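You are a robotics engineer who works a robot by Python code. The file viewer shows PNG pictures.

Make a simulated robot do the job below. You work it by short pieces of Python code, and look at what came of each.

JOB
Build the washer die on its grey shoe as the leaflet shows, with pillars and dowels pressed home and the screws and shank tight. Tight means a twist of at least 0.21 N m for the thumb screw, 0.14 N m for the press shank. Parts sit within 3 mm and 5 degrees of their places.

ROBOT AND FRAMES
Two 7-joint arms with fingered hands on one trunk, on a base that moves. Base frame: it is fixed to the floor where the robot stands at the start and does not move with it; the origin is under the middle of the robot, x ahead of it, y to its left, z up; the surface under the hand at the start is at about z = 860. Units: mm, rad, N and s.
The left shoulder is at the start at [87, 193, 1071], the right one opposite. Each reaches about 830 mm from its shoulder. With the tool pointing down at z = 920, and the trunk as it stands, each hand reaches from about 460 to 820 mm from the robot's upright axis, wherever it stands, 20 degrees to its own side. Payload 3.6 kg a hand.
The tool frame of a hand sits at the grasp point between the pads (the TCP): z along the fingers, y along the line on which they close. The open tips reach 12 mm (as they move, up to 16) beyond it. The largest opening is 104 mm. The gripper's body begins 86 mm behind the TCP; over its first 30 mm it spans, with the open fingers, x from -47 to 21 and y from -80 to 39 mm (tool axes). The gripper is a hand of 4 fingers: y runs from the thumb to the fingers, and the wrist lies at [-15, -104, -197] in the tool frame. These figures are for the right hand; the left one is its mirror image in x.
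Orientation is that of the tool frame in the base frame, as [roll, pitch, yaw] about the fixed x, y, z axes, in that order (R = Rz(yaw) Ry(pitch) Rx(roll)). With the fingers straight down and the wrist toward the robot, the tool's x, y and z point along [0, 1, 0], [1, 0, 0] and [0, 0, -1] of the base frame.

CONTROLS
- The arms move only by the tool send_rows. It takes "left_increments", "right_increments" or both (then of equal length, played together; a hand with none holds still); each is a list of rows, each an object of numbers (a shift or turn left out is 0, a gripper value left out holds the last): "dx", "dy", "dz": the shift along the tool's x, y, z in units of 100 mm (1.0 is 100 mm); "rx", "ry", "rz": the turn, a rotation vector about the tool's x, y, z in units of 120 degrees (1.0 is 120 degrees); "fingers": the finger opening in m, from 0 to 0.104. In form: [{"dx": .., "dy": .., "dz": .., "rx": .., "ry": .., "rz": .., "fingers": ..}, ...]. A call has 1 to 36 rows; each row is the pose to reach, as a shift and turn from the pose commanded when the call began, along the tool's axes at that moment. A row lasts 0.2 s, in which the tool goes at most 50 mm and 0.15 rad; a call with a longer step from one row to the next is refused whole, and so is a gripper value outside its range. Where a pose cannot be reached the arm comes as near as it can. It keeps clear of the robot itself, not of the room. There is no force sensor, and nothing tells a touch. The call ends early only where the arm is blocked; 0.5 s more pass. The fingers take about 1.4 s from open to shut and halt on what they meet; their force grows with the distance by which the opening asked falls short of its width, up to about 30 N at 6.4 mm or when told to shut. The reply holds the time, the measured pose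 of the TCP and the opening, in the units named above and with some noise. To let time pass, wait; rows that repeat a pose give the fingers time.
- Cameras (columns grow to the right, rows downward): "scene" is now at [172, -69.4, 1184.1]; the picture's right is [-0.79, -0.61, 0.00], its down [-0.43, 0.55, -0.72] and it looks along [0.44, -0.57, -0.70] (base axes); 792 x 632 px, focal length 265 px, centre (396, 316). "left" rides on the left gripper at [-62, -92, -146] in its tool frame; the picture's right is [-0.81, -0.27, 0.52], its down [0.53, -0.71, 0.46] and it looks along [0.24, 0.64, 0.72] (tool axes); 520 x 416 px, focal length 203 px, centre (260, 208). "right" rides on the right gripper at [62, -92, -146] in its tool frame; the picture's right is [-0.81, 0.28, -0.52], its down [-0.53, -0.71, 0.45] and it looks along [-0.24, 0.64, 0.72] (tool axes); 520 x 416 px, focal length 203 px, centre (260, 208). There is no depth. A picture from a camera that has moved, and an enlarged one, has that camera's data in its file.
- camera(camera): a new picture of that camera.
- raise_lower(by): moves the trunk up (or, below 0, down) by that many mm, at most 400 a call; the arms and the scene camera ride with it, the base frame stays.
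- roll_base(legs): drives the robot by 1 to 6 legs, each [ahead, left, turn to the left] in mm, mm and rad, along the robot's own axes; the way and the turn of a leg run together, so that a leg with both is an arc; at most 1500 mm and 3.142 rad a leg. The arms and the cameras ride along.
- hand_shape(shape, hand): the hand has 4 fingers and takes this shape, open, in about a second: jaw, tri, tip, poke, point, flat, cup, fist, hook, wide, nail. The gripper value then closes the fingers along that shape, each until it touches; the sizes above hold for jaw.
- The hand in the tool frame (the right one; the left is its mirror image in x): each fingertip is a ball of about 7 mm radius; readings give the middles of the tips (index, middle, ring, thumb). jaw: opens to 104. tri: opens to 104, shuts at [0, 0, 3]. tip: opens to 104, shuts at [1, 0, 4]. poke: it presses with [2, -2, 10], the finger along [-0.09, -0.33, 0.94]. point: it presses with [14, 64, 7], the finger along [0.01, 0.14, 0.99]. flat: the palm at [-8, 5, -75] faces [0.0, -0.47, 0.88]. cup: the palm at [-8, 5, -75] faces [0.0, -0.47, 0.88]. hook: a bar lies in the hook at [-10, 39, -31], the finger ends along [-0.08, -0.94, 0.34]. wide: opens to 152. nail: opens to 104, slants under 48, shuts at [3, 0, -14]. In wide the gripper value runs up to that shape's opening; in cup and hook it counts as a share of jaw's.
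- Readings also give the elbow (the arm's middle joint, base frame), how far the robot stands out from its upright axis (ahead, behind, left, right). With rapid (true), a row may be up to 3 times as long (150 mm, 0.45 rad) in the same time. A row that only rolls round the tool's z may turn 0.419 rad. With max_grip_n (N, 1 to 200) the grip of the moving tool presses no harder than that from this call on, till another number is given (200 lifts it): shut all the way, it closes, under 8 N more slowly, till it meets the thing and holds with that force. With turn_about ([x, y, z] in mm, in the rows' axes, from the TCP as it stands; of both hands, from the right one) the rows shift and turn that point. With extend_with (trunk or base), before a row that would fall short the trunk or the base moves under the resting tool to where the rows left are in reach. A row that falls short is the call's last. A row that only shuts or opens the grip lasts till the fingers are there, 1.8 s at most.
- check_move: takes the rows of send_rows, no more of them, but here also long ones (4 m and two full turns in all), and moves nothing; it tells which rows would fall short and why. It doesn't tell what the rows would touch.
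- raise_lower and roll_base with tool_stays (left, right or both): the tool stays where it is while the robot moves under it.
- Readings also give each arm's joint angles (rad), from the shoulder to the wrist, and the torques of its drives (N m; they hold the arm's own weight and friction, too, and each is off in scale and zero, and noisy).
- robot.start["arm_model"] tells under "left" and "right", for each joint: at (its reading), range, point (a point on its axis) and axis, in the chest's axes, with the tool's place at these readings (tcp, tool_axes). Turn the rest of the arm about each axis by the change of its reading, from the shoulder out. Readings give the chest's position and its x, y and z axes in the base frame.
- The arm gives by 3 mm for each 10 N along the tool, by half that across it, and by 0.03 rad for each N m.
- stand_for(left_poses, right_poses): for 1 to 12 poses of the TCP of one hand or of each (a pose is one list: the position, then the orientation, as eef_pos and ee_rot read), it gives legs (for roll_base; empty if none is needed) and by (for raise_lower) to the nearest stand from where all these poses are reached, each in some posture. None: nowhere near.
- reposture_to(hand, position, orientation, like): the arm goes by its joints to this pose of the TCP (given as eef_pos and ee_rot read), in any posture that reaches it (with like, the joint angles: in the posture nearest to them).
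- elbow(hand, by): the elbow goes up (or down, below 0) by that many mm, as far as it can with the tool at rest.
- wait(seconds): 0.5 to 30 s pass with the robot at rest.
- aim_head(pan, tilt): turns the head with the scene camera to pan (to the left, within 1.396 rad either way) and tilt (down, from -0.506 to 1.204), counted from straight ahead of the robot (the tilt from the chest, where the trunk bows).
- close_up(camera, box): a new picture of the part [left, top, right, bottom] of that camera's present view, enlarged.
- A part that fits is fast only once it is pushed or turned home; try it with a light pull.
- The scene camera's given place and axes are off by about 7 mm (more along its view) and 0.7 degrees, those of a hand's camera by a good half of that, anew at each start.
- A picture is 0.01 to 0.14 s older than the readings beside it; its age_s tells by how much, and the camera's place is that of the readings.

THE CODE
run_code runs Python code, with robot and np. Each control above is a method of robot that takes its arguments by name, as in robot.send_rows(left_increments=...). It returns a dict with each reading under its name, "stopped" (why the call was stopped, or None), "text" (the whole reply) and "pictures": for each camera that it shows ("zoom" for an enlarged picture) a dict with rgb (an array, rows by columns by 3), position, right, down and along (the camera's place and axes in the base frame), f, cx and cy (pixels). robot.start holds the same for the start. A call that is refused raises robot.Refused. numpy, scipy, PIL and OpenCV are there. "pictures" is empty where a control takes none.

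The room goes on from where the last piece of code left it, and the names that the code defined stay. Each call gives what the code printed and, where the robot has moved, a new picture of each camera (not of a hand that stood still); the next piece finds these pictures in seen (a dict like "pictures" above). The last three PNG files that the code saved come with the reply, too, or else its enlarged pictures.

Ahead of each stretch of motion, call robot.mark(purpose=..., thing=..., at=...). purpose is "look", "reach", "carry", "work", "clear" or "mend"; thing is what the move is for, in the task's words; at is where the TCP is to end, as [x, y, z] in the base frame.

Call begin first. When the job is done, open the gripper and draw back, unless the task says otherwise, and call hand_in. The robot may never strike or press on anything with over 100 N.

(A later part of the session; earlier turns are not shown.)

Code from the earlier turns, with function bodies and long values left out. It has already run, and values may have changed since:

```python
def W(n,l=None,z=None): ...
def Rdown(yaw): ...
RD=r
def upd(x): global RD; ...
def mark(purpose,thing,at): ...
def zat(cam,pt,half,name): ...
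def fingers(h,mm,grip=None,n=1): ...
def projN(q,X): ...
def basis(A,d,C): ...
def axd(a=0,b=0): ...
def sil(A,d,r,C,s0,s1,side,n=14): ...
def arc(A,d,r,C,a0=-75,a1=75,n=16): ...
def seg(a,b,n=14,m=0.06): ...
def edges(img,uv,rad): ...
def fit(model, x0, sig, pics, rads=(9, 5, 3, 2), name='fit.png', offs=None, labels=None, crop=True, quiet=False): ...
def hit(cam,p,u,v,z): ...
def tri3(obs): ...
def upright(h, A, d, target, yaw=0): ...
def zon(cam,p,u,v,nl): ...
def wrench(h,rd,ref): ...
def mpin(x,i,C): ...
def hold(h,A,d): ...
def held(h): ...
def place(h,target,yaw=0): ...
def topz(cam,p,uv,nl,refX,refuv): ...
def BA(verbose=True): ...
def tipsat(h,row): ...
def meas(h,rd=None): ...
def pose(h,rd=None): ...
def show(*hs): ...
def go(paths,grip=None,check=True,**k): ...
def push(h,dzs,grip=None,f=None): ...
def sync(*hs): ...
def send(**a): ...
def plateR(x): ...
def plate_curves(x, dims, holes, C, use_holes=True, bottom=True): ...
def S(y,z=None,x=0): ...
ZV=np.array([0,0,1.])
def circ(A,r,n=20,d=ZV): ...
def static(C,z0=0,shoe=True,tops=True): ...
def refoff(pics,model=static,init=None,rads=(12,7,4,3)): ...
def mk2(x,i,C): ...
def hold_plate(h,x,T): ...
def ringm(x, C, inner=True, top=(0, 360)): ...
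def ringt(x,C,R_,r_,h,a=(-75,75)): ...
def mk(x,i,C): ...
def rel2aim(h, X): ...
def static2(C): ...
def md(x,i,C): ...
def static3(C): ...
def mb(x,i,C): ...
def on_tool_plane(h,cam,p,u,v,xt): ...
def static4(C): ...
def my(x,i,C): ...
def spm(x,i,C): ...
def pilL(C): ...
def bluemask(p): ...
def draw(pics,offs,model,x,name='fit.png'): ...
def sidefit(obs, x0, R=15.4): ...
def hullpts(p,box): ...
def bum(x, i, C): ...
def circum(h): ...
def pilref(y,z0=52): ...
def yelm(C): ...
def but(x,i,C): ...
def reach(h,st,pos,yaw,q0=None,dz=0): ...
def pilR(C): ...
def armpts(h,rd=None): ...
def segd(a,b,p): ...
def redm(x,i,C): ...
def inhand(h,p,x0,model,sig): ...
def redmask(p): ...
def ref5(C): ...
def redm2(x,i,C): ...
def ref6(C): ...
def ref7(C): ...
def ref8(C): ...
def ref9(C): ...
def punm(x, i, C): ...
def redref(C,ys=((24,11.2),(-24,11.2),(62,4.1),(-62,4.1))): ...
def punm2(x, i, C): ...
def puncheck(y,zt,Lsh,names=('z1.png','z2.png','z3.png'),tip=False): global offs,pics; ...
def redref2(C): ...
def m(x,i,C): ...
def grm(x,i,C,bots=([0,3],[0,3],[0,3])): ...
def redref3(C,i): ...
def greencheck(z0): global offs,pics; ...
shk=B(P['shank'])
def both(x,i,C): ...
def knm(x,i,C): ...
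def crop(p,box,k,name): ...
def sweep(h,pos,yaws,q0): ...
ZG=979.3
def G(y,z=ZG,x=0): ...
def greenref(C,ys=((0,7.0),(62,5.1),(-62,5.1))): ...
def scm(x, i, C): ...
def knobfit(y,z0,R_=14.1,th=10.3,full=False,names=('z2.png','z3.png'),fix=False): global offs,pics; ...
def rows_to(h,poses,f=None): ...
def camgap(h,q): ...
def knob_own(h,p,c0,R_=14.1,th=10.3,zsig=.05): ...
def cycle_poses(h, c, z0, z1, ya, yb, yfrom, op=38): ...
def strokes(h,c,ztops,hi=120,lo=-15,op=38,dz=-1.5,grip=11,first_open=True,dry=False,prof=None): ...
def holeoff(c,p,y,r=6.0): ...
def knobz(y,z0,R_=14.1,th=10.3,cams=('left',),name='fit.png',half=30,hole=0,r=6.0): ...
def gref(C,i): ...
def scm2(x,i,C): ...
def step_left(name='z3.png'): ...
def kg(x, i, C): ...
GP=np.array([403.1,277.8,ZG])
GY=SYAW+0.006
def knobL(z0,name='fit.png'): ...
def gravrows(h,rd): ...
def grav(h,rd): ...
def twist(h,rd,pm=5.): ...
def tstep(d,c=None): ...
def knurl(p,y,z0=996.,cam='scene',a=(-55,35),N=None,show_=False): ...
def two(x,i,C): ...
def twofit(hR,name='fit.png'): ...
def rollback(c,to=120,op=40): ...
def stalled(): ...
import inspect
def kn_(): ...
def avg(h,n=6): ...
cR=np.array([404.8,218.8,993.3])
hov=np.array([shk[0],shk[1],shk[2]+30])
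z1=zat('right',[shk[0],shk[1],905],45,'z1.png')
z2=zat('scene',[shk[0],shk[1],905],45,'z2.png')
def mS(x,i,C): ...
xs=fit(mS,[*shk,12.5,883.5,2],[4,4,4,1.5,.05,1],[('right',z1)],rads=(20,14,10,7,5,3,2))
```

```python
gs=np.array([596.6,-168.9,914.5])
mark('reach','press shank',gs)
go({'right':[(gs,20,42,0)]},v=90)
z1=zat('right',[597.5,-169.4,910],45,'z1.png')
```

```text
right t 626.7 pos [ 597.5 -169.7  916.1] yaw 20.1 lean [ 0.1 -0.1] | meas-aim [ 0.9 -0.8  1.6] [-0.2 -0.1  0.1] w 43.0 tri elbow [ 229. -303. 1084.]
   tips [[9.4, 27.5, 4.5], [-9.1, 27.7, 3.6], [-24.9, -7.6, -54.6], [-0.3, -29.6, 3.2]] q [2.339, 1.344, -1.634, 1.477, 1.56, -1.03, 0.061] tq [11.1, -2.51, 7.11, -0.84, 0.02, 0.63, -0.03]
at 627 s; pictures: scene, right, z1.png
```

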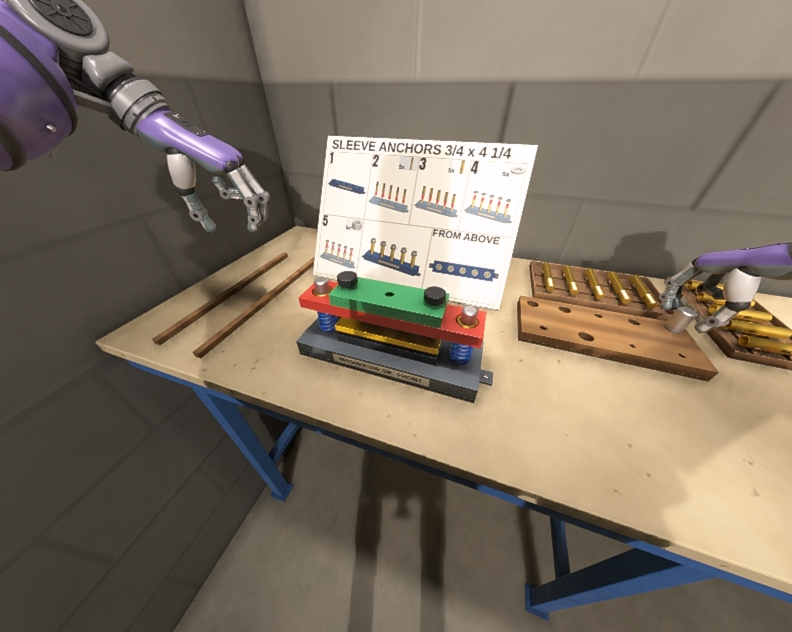

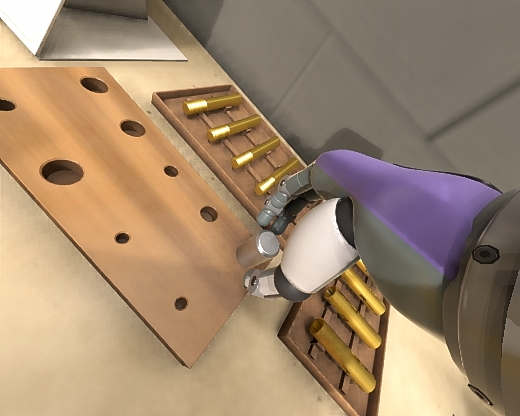

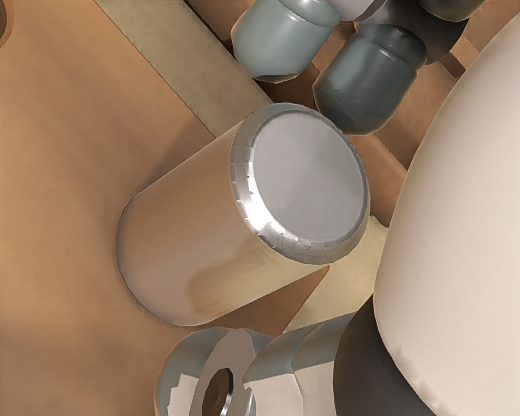

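```python
xs=fit(mS,[597.5,-169.4,923.5,12.5,883.5,2.6],[4,4,.3,.05,.05,.3],[('right',z1)],rads=(14,10,7,5,3,2))
pm,Rm=meas('right');print('in tool',np.round(Rm.T@(W(xs[:3])-pm),1))
off=Rm.T@(W(xs[:3])-pm)
if abs(off[0])<1.6 and abs(off[1])<2.5:
    fingers('right',0,grip=13)
    if RD['right_gripper_width']>21: upd(robot.wait(seconds=0.5));show('right')
    z1=zat('right',[597.5,-169.4,910],45,'z1.png');print(circum('right'))
```

```text
fit [ 598.183 -169.087  923.034   12.557  883.504    2.637] sd [0.206 0.066 0.262 0.051 0.051 0.057] med px 0.23
in tool [ 0.4  0.9 -6.9]
right t 628.6 pos [ 597.6 -169.7  916. ] yaw 20.1 lean [ 0.1 -0.1] | meas-aim [ 1.  -0.8  1.5] [-0.2 -0.1  0.1] w 20.4 tri elbow [ 229. -303. 1084.]
   tips [[8.9, 15.9, 3.5], [-8.7, 16.4, 3.9], [-25.1, -7.3, -60.5], [0.9, -16.9, 2.2]] q [2.339, 1.344, -1.634, 1.477, 1.56, -1.03, 0.061] tq [11.61, -1.59, 7.41, -0.54, 0.02, 0.47, 0.03]
(array([-0.337,  0.777]), np.float64(17.720458957947177))
at 629 s; pictures: scene, right, fit.png, z1.png
```

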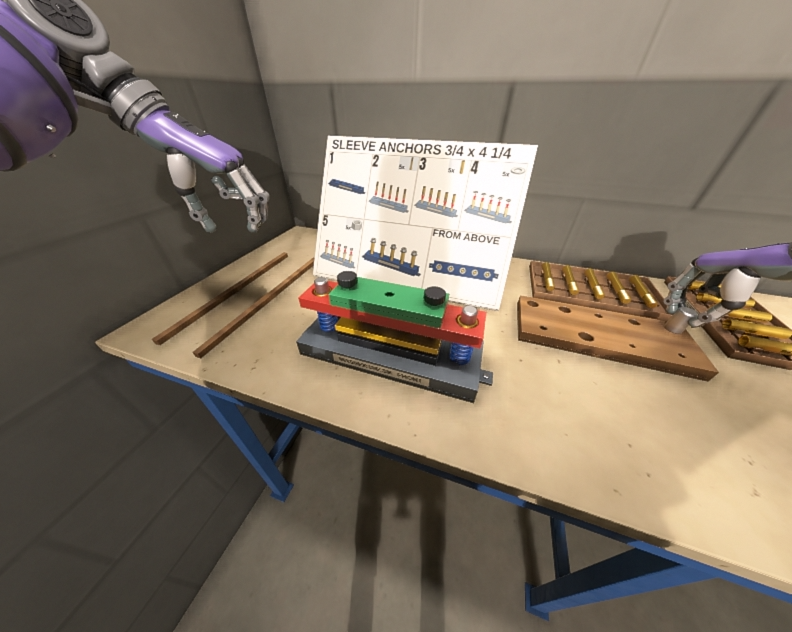

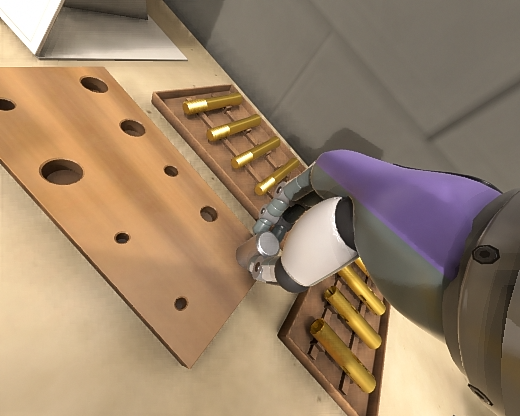

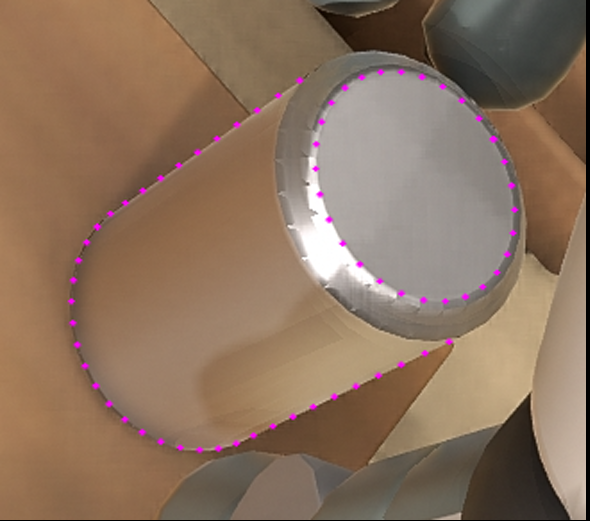

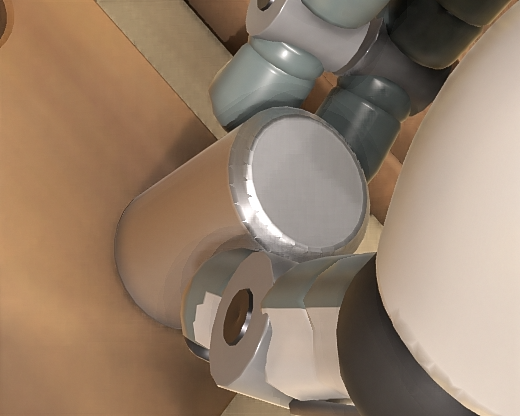

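```python
mark('carry','press shank',[403.5,279,1035])
go({'right':[(gs+[0,0,38],20,None,0)]},v=45,acc=150)
z1=zat('right',[597.5,-169.4,935],55,'z1.png')
z2=zat('scene',[597.5,-169.4,930],45,'z2.png')
```

```text
right t 630.2 pos [ 597.4 -168.4  953.1] yaw 20.1 lean [ 0.1 -0.1] | meas-aim [0.8 0.5 0.6] [-0.2 -0.1  0.1] w 19.1 tri elbow [ 232. -296. 1092.]
   tips [[8.2, 14.8, 3.1], [-8.7, 16.4, 3.9], [-25.0, -4.6, -65.8], [0.1, -16.7, 2.9]] q [2.388, 1.325, -1.581, 1.45, 1.566, -1.131, 0.052] tq [12.56, -3.03, 7.75, -0.48, -0.07, 0.71, 0.09]
at 630 s; pictures: scene, right, z1.png, z2.png
```

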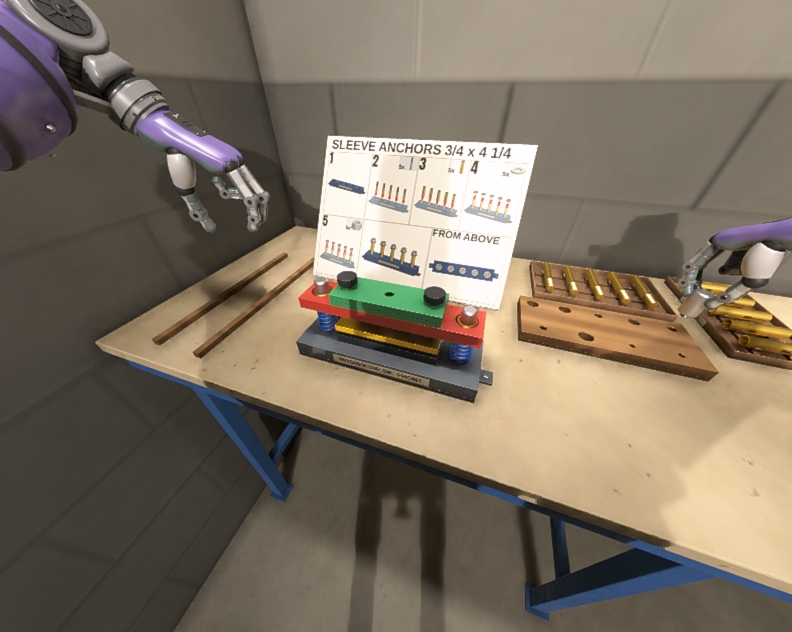

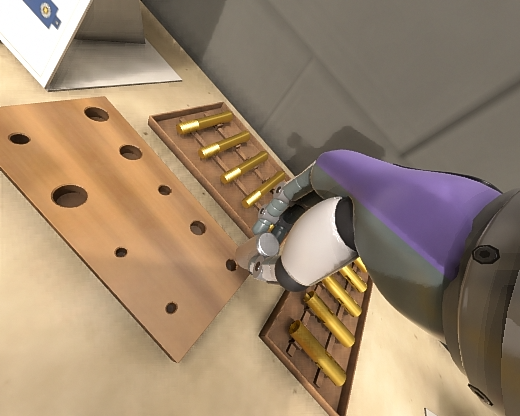

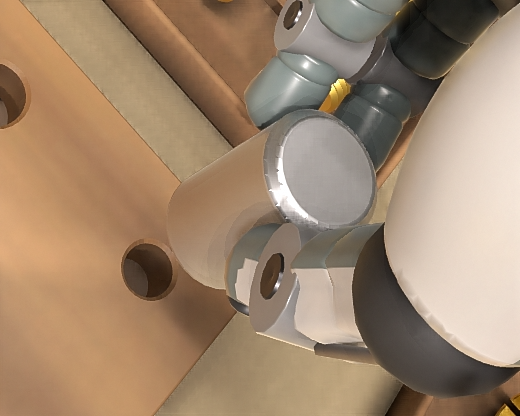

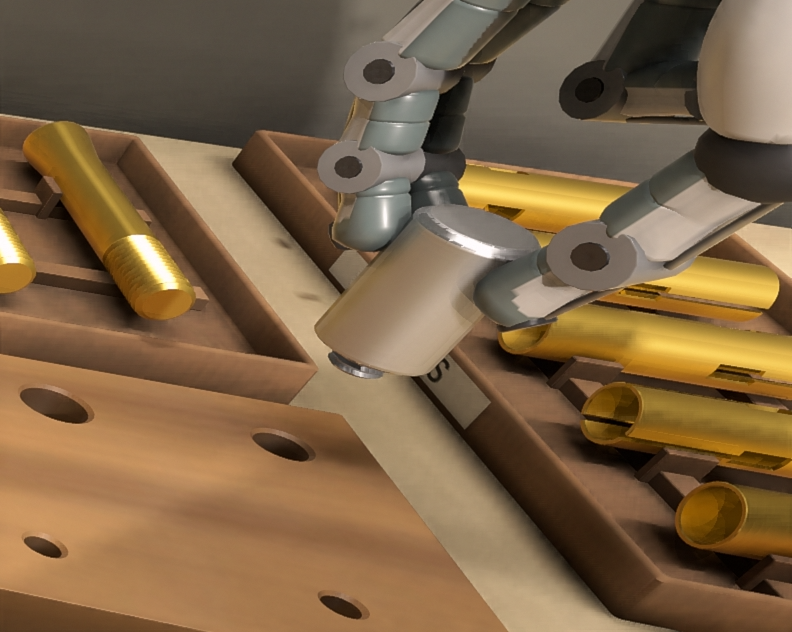

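```python
def mH(x,i,C,cams=None):
    T=np.array(x[:3]);d=axd(x[3],x[4]);Bz=T-40*d;cam=CAMS[i]
    if cam=='right':
        return [sil(Bz,d,12.5,C,2,28,1,10),sil(Bz,d,12.5,C,2,10,-1,4),arc(Bz,d,12.5,C,-70,70,18),arc(T,d,9.87,C,-180,180,30)]
    return [sil(Bz,d,12.5,C,2,20,1,8),sil(Bz,d,12.5,C,2,18,-1,8),arc(Bz,d,12.5,C,-80,80,18),arc(T,d,9.87,C,-180,180,30),arc(Bz-d*x[5],d,x[6],C,-60,60,14)]
CAMS=['right']
xo=fit(mH,[598,-168,960,0,0,9,5.5],[3,3,3,.05,.05,2,1],[('right',z1)],rads=(14,10,7,5,3,2))
CAMS=['scene']
xs=fit(mH,[597,-168,960,xo[3],xo[4],9,5.5],[3,3,2,.03,.03,2,1],[('scene',z2)],rads=(14,10,7,5,3,2),name='fit2.png')
pm,Rm=meas('right');print('in tool',np.round(Rm.T@(W(xo[:3])-pm),1),np.round(Rm.T@W(axd(xo[3],xo[4])),3))
```

```text
fit [ 596.391 -169.486  960.764   -0.005   -0.017    9.       5.5  ] sd [0.386 0.134 0.502 0.004 0.003 2.    1.   ] med px 0.25
fit [ 595.86  -169.315  959.873   -0.024    0.012    5.311    5.175] sd [1.017 0.761 0.49  0.01  0.011 0.457 0.686] med px 0.31
in tool [-0.7 -1.3 -7.7] [-0.018 -0.01  -1.   ]
at 630 s; pictures: fit.png, fit2.png
```

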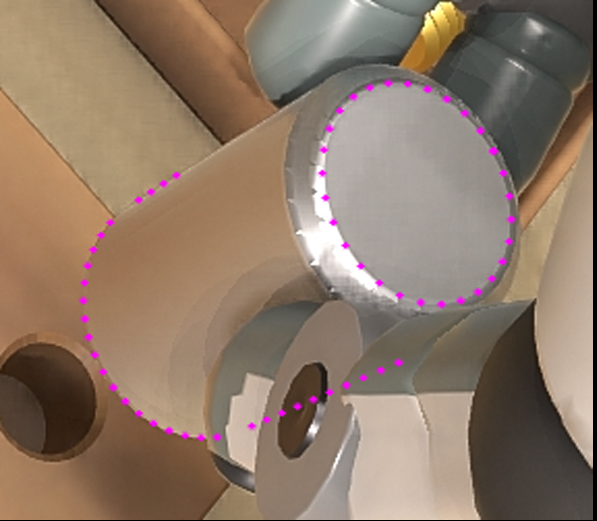

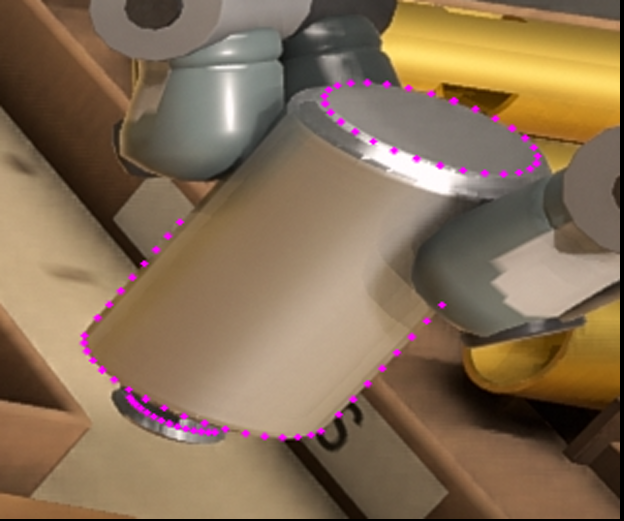

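```python
hv=np.array([404.0,280.0,1027])
mark('carry','press shank',hv)
go({'right':[([585,-140,1040],30,None,50),([425,170,1068],95,None,50),([404,280,1064],120,None,20),(hv,120,None,0)]},v=210,w=0.6,acc=300)
z1=zat('right',[404,279,1000],60,'z1.png')
z2=zat('scene',[404,279,995],45,'z2.png')
z3=zat('left',[404,279,995],30,'z3.png')
```

```text
right t 634.6 pos [ 405.1  279.7 1027.1] yaw 120.1 lean [0.1 0.1] | meas-aim [ 1.1 -0.3  0.1] [ 0.1 -0.1  0.1] w 18.4 tri elbow [ 362.  -54. 1136.]
   tips [[8.2, 14.8, 3.1], [-9.5, 14.3, 3.7], [-25.0, -4.6, -65.8], [1.0, -17.1, 3.3]] q [2.395, 0.396, -1.4, 1.353, 2.185, -1.408, -0.794] tq [18.36, 0.58, 7.26, -1.28, 0.58, 0.5, 0.09]
at 635 s; pictures: scene, right, z1.png, z2.png, z3.png
```

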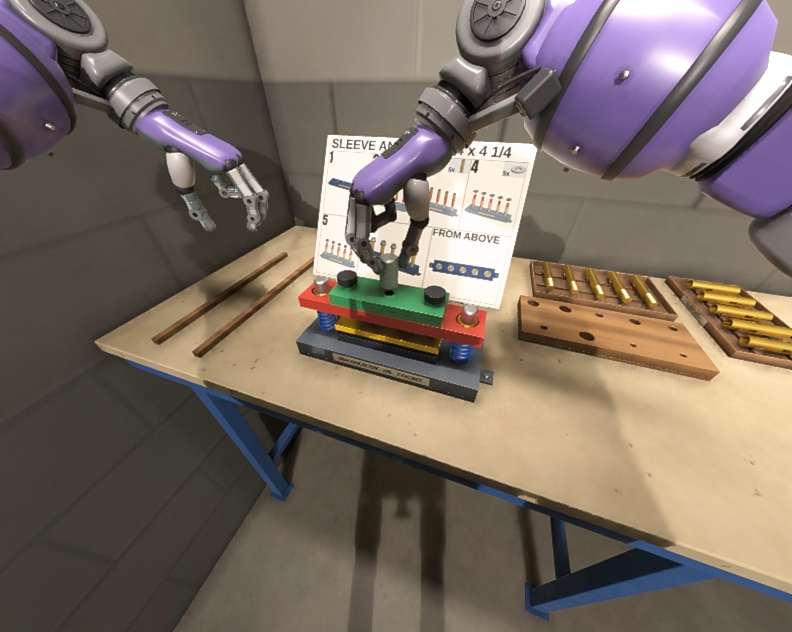

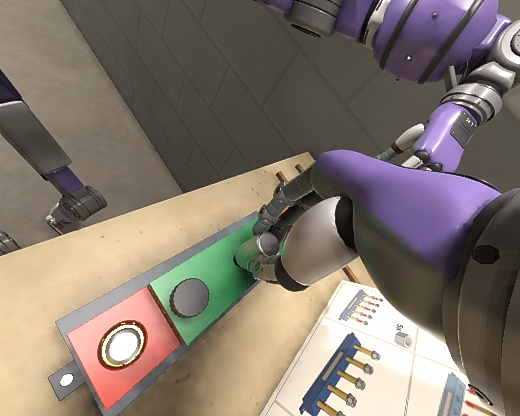

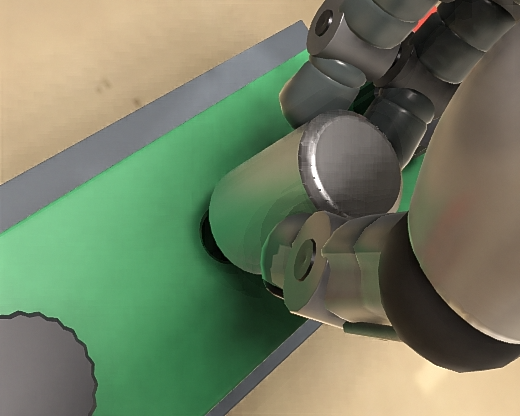

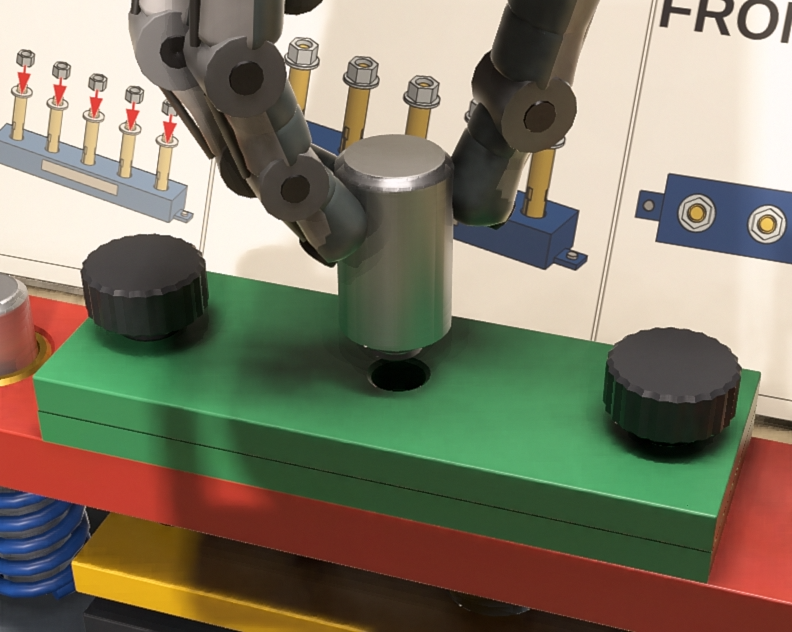

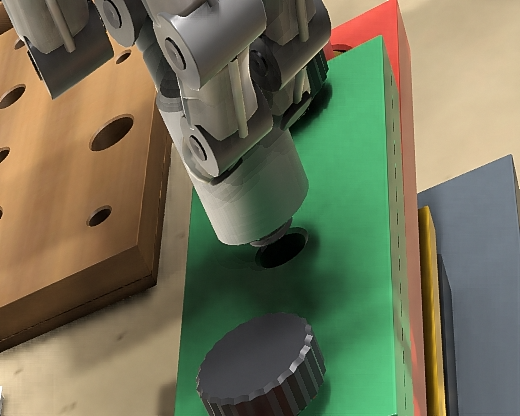

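```python
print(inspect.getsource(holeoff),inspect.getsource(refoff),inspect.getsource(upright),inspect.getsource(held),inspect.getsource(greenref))
print(G(0),GP,GY)
z2=zat('scene',[404,279,1003],22,'z2.png')
z3=zat('left',[404,279,995],22,'z3.png')
```

```text
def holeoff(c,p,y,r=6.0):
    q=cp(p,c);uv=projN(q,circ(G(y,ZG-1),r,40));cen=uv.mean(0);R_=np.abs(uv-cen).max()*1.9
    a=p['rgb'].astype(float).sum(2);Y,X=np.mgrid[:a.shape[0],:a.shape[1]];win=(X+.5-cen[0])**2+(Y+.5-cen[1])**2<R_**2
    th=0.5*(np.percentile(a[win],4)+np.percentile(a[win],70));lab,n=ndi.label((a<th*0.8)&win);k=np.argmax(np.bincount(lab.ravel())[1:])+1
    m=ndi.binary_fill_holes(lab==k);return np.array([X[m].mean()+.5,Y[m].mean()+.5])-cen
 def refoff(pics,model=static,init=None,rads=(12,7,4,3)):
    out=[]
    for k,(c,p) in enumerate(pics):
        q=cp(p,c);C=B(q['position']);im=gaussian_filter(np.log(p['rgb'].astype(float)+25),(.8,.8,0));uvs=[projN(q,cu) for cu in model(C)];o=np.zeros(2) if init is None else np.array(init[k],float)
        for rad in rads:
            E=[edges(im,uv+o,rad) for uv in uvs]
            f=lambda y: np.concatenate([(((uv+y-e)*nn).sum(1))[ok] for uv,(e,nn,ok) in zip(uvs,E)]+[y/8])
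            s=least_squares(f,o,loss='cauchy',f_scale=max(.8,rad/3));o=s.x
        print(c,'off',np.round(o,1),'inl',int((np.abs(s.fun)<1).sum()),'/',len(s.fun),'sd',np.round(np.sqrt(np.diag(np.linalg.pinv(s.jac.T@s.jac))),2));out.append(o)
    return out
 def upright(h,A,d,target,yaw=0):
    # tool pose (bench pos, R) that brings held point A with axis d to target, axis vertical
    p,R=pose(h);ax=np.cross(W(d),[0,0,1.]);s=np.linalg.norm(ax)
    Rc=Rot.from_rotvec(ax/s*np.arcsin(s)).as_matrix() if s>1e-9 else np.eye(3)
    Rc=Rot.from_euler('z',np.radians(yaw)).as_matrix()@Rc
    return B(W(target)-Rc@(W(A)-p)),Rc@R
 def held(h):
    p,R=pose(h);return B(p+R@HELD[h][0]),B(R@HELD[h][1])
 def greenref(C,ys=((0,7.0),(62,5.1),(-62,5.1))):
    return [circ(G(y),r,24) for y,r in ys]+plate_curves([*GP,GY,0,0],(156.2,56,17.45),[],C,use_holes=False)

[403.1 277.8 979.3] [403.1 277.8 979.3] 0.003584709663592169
at 635 s; pictures: z2.png, z3.png
```

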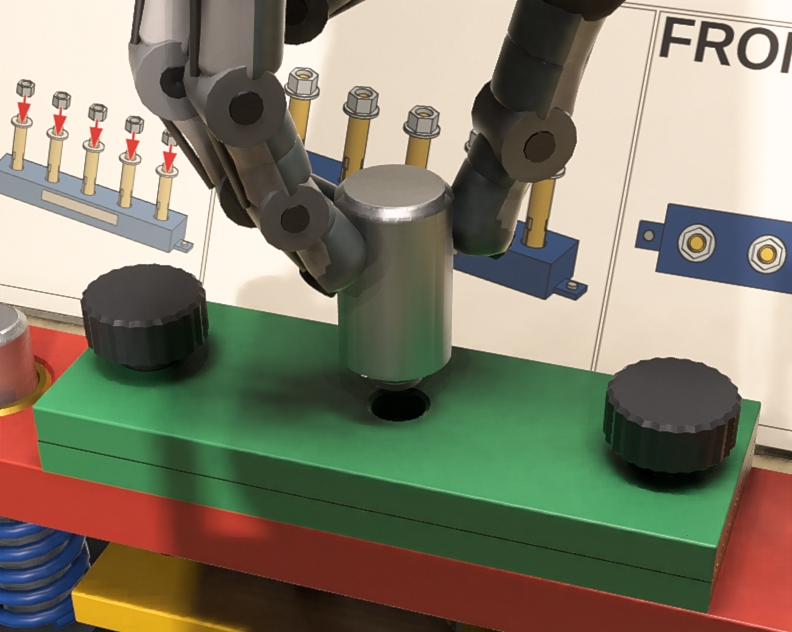

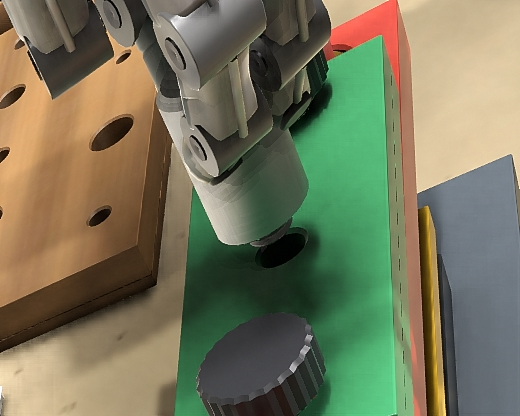

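```python
pics=[('scene',z2),('left',z3)]
def href(C): return [arc(G(0,ZG-1),ZV,6.0,C,-110,110,24),arc(G(0,ZG),ZV,7.0,C,-90,90,18)]
def href1(C): return [arc(G(0,ZG-0.8),ZV,6.1,C,-120,120,30)]
o0=[holeoff(c,p,0,6.0) for c,p in pics];print(o0)
offs=refoff(pics,href1,init=o0,rads=(5,4,3,2))
CAMS=['scene','left']
def mH2(x,i,C):
    Bz=np.array(x[:3]);d=axd(x[3],x[4]);T=Bz+40*d;cam=CAMS[i]
    if cam=='scene': return [sil(Bz,d,12.5,C,2,15,-1,6),sil(Bz,d,12.5,C,2,22,1,8),arc(Bz,d,12.5,C,-80,80,22),arc(T,d,9.87,C,-180,180,30),arc(Bz-d*x[5],d,x[6],C,-50,50,10),href1(C)[0]]
    if cam=='left': return [sil(Bz,d,12.5,C,2,14,-1,6),sil(Bz,d,12.5,C,2,14,1,6),arc(Bz,d,12.5,C,-80,80,22),arc(Bz-d*x[5],d,x[6],C,-50,50,10),href1(C)[0]]
xh=fit(mH2,[404,279,994,0,0,7.5,5.0],[3,3,3,.04,.04,1.5,.5],pics,rads=(14,10,7,5,3,2),offs=offs)
print('body end rel hole',np.round(xh[:3]-G(0),2),'tip',np.round(xh[:3]-axd(xh[3],xh[4])*xh[5]-G(0),2))
```

```text
[array([ -8.061, -12.919]), array([-2.704, -6.686])]
scene off [-4.  -5.5] inl 32 / 32 sd [0.31 0.29]
left off [-0.9 -6.6] inl 32 / 32 sd [0.32 0.33]
fit [404.011 278.722 992.797   0.002   0.01    7.387   5.275] sd [0.07  0.07  0.059 0.004 0.004 0.459 0.611] med px 0.25
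body end rel hole [ 0.91  0.92 13.5 ] tip [0.9  0.85 6.11]
at 635 s; pictures: fit.png
```

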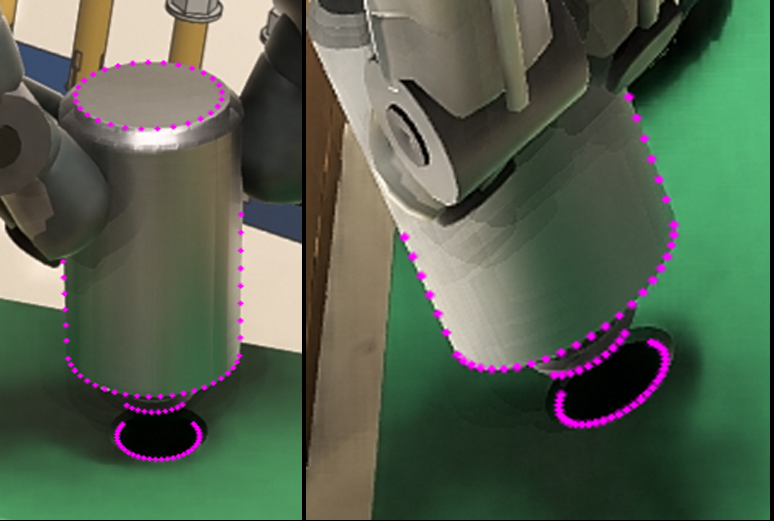

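```python
cS=np.array([403.2,279.2,1019.2])
mark('carry','press shank',cS)
go({'right':[([403.2,279.2,1024],120,None,2),(cS,120,None,0)]},v=18)
def shk_fit(x0=None,L=7.5):
    z2=zat('scene',[404,279,1000],22,'z2.png');z3=zat('left',[404,279,992],22,'z3.png');pics=[('scene',z2),('left',z3)]
    ref=lambda C:[arc(G(62,ZG+16.8-.4),ZV,14.1,C,95,265,22),arc(G(62,ZG+16.8-10.3),ZV,14.1,C,-80,80,18)]
    of=refoff(pics,ref,rads=(12,7,4,3))
    return pics,of
print(twist('right',RD))
# reference offsets of the left knob against those of the hole, from the hover pictures
refK=lambda C:[arc(G(62,ZG+16.8-.4),ZV,14.1,C,95,265,22),arc(G(62,ZG+16.8-10.3),ZV,14.1,C,-80,80,18)]
dOff=[a-b for a,b in zip(offs,refoff(pics,refK,rads=(12,7,4,3)))]
def mH3(x,i,C):
    Bz=np.array(x[:3]);d=axd(x[3],x[4]);T=Bz+40*d
    if i==0: return [sil(Bz,d,12.5,C,2,15,-1,6),sil(Bz,d,12.5,C,2,15,1,8),arc(Bz,d,12.5,C,-80,80,22),arc(T,d,9.87,C,-180,180,30)]
    return [sil(Bz,d,12.5,C,2,14,-1,6),sil(Bz,d,12.5,C,2,14,1,6),arc(Bz,d,12.5,C,-80,80,22)]
def shankfit(gap):
    pics,of=shk_fit();of=[a+b for a,b in zip(of,dOff)]
    x=fit(mH3,[*G(0,ZG+gap),0,0],[2,2,2,.04,.04],pics,rads=(9,7,5,3,2),offs=of,quiet=True)
    print('body end rel hole',np.round(x[:3]-G(0),2),'lean',np.round(x[3:],3));return x
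xh=shankfit(6.5)
```

```text
right t 635.3 pos [ 404.2  279.  1021.2] yaw 120.1 lean [0.1 0.1] | meas-aim [ 1.  -0.2  2. ] [ 0.1 -0.1  0.1] w 18.4 tri elbow [ 360.  -57. 1134.]
   tips [[8.2, 14.8, 3.1], [-9.5, 14.3, 3.7], [-25.0, -4.6, -65.8], [1.0, -17.1, 3.3]] q [2.384, 0.405, -1.401, 1.372, 2.178, -1.398, -0.791] tq [16.68, 0.9, 6.65, -1.46, 0.17, 0.51, -0.02]
(array([ 0.9,  0.1, -0.5]), array([ 0.02, -0.06, -0.02]), np.float64(0.11))
scene off [-5.2 -4.8] inl 39 / 42 sd [0.36 0.27]
left off [-2.  -4.2] inl 25 / 31 sd [0.48 0.45]
scene off [-5.9 -5.1] inl 39 / 42 sd [0.37 0.26]
left off [-2.6 -4.1] inl 28 / 32 sd [0.42 0.37]
body end rel hole [ 0.06 -0.13  7.73] lean [-0.019  0.01 ]
at 635 s; pictures: scene, right, z2.png, z3.png, fit.png
```

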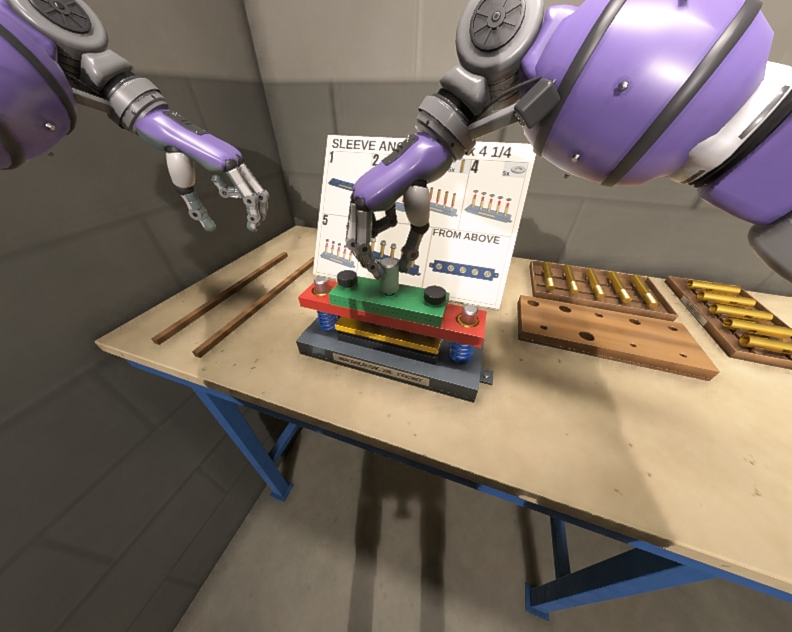

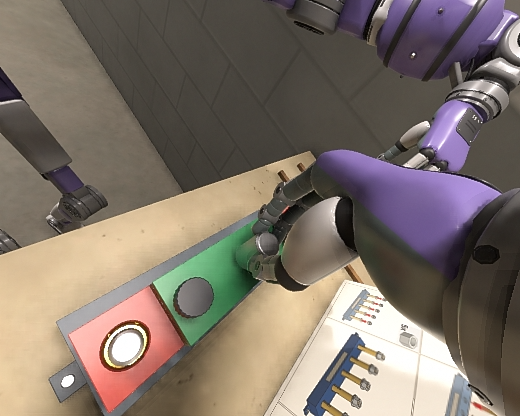

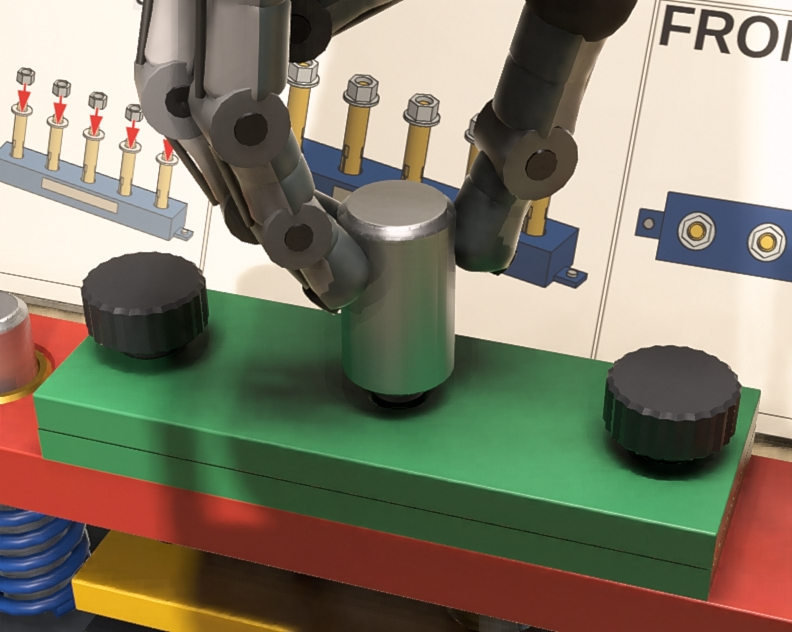

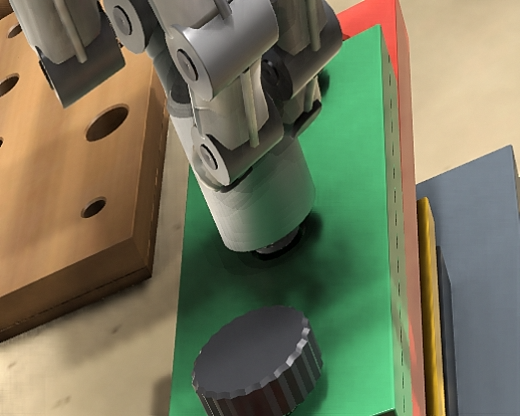

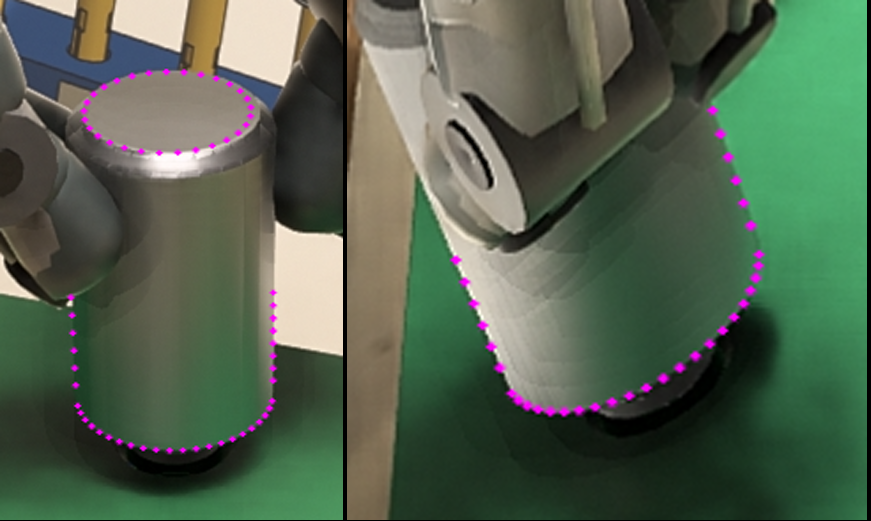

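```python
cS=np.array([403.3,279.2,1015.5])
mark('work','press shank',cS)
go({'right':[(cS,120,None,0)]},v=10)
print(twist('right',RD))
xh=shankfit(5.5)
```

```text
right t 635.9 pos [ 403.3  279.1 1020.4] yaw 119.8 lean [0.2 0.2] | meas-aim [ 0.  -0.1  4.9] [ 0.2 -0.2 -0.2] w 18.3 tri elbow [ 362.  -59. 1132.]
   tips [[8.2, 14.8, 3.1], [-9.5, 14.3, 3.7], [-25.0, -4.6, -65.8], [1.0, -17.1, 3.3]] q [2.381, 0.407, -1.4, 1.377, 2.175, -1.393, -0.789] tq [13.8, 0.14, 4.34, -0.61, -0.12, 0.01, 0.03]
(array([-0.6,  0.2, -7.1]), array([ 0.02, -0.08, -0.09]), np.float64(0.11))
scene off [-5.5 -5. ] inl 36 / 42 sd [0.36 0.26]
left off [-1.6 -4.2] inl 27 / 33 sd [0.44 0.4 ]
body end rel hole [0.05 0.11 7.6 ] lean [-0.004 -0.018]
at 636 s; pictures: scene, z2.png, z3.png, fit.png
```

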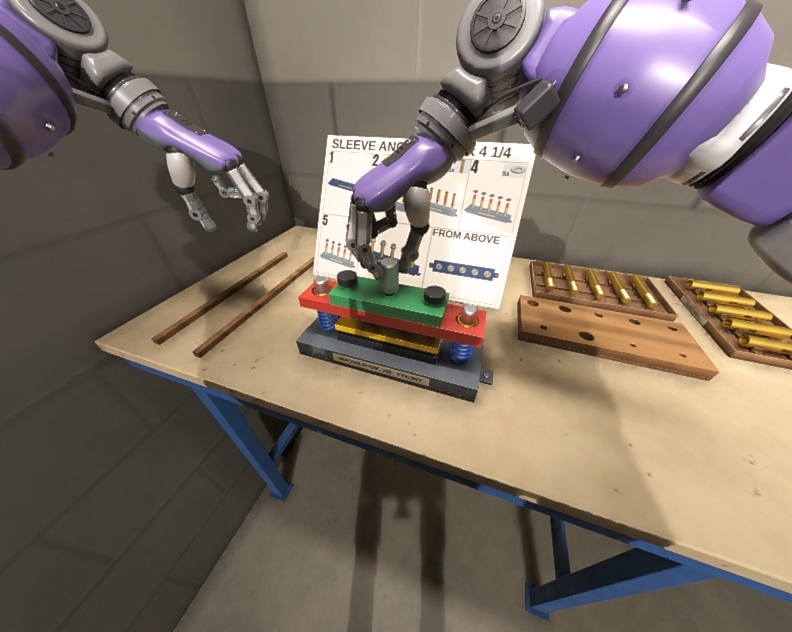

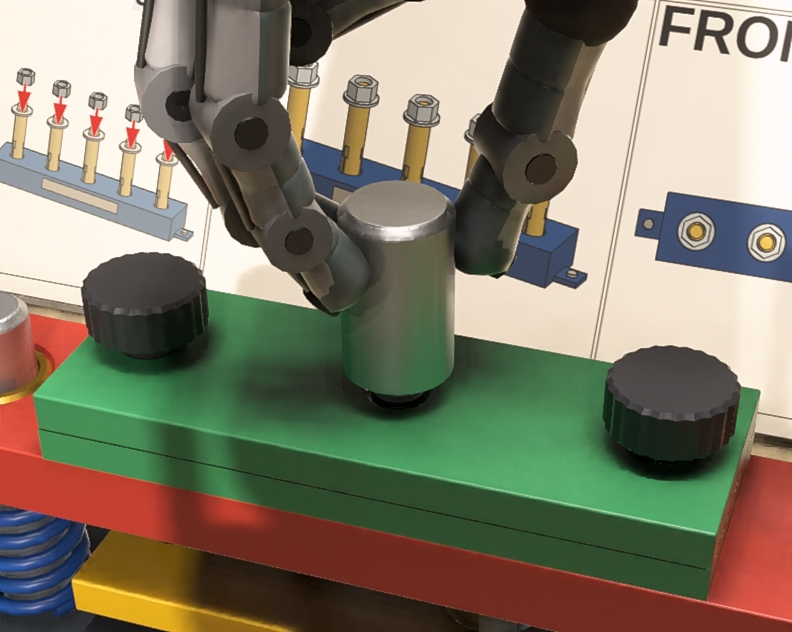

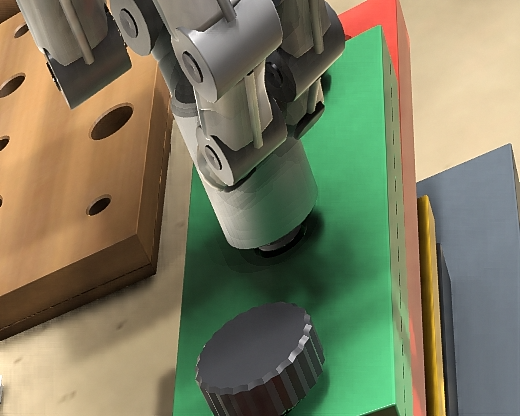

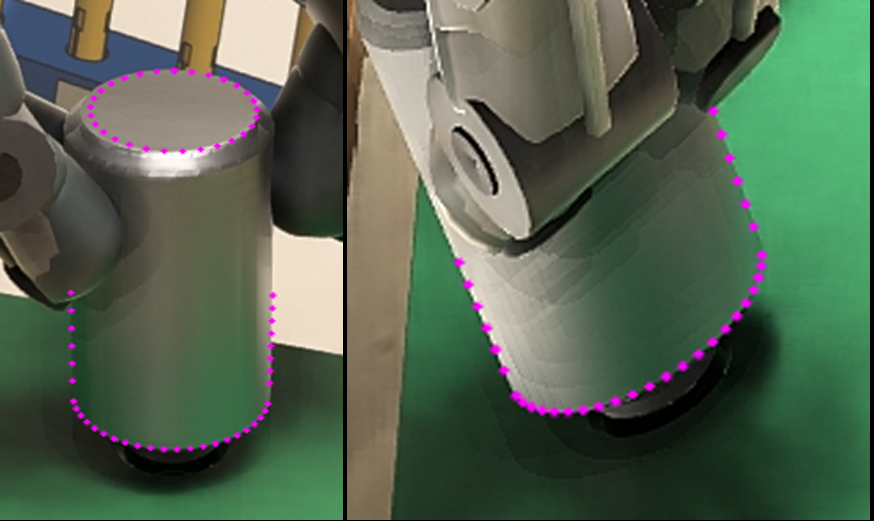

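```python
c=np.array([403.6,279.2,1017.3])
ys=[115,105,90,72,54,36,18,2,-7,-10]
poses=[(c-[0,0,0.6*k/9],Rdown(y)) for k,y in enumerate(ys)]
rows=rows_to('right',poses);t=robot.check_move(right_increments=rows)['text'];print(t[:200])
if 'every row is in reach' in t:
    send(right_increments=rows);show('right');print(twist('right',RD))
z1=zat('right',[404,279,1000],60,'z1.png')
z2=zat('scene',[404,279,1000],22,'z2.png');z3=zat('left',[404,279,992],22,'z3.png')
```

```text
every row is in reach
right fingertips at the last pose, as now bent (base frame): [[450.0, -237.0, 1014.0], [433.0, -242.0, 1013.0], [412.0, -229.0, 1083.0], [432.0, -209.0, 1014.0]]
right t 638.3 pos [ 404.1  279.5 1019.6] yaw -10.0 lean [0.1 0.6] | meas-aim [0.5 0.3 2.9] [ 0.6 -0.1  0. ] w 17.9 tri elbow [ 326.   -7. 1215.]
   tips [[8.8, 13.7, 2.6], [-8.5, 14.0, 2.8], [-25.0, -4.6, -65.8], [1.0, -17.1, 3.3]] q [2.695, 0.211, -1.651, 1.73, 1.468, -1.744, 1.894] tq [13.27, 2.27, 3.68, -3.92, -0.95, -0.6, 0.06]
(array([ 3.9, -0.9, -3.7]), array([-0.09, -0.04, -0.12]), np.float64(0.11))
at 638 s; pictures: scene, right, z1.png, z2.png, z3.png
```

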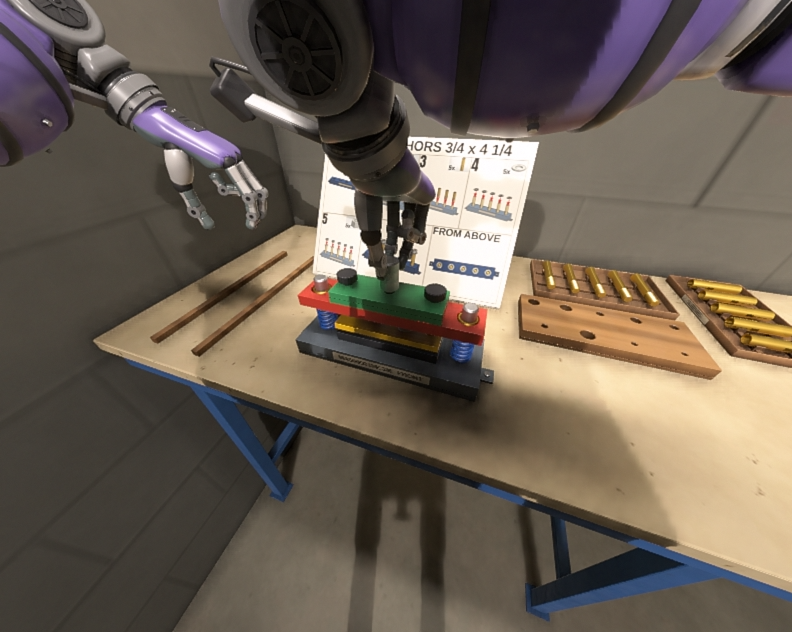

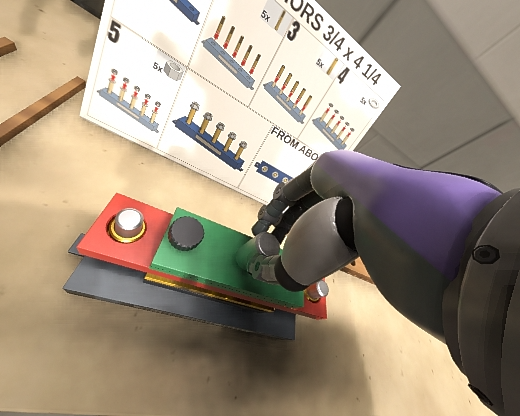

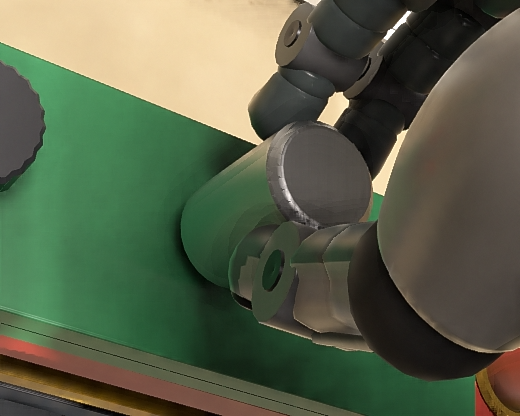

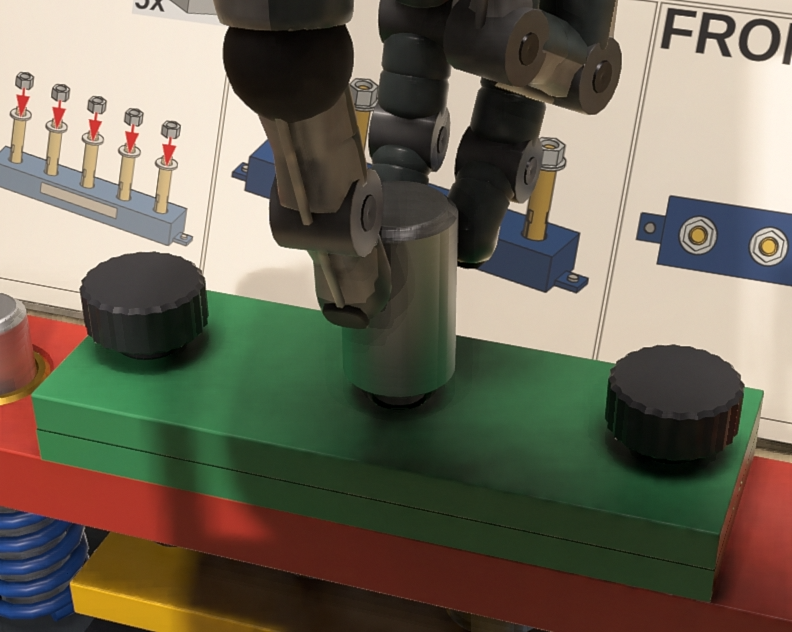

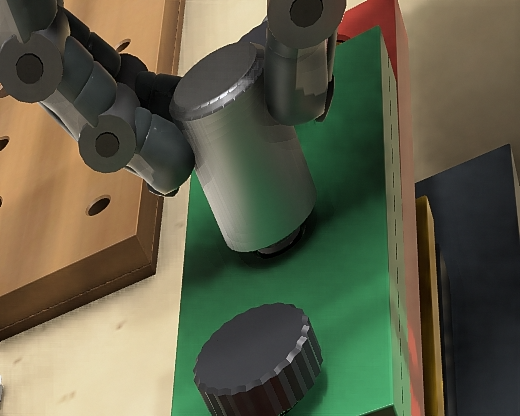

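```python
xh=shankfit(7.1)
go({'right':[([403.6,279.2,1022.5],-10,None,0)]},v=12);print(twist('right',RD))
xh=shankfit(7.1)
```

```text
scene off [-4.6 -5.4] inl 40 / 42 sd [0.38 0.27]
left off [-3.1 -3.9] inl 28 / 33 sd [0.37 0.39]
body end rel hole [-0.03  0.02  7.06] lean [-0.005 -0.005]
right t 639.2 pos [ 404.1  280.5 1020.3] yaw -10.0 lean [-0.1  0.2] | meas-aim [ 0.5  1.3 -2.2] [0.2 0.1 0. ] w 16.9 tri elbow [ 324.   -5. 1215.]
   tips [[8.8, 14.8, 4.0], [-9.6, 15.6, 3.6], [-25.0, -4.6, -65.8], [1.0, -17.1, 3.3]] q [2.697, 0.209, -1.648, 1.728, 1.471, -1.749, 1.892] tq [16.97, 3.28, 6.27, -4.44, -1.52, -0.79, 0.09]
(array([ 2. , -1.6,  4.9]), array([-0.04, -0.09, -0.07]), np.float64(0.11))
scene off [-4.8 -5.9] inl 37 / 42 sd [0.37 0.28]
left off [-4.1 -3.6] inl 28 / 32 sd [0.39 0.4 ]
body end rel hole [-0.06  0.04  7.09] lean [-0.008 -0.005]
at 639 s; pictures: scene, z2.png, z3.png, fit.png
```

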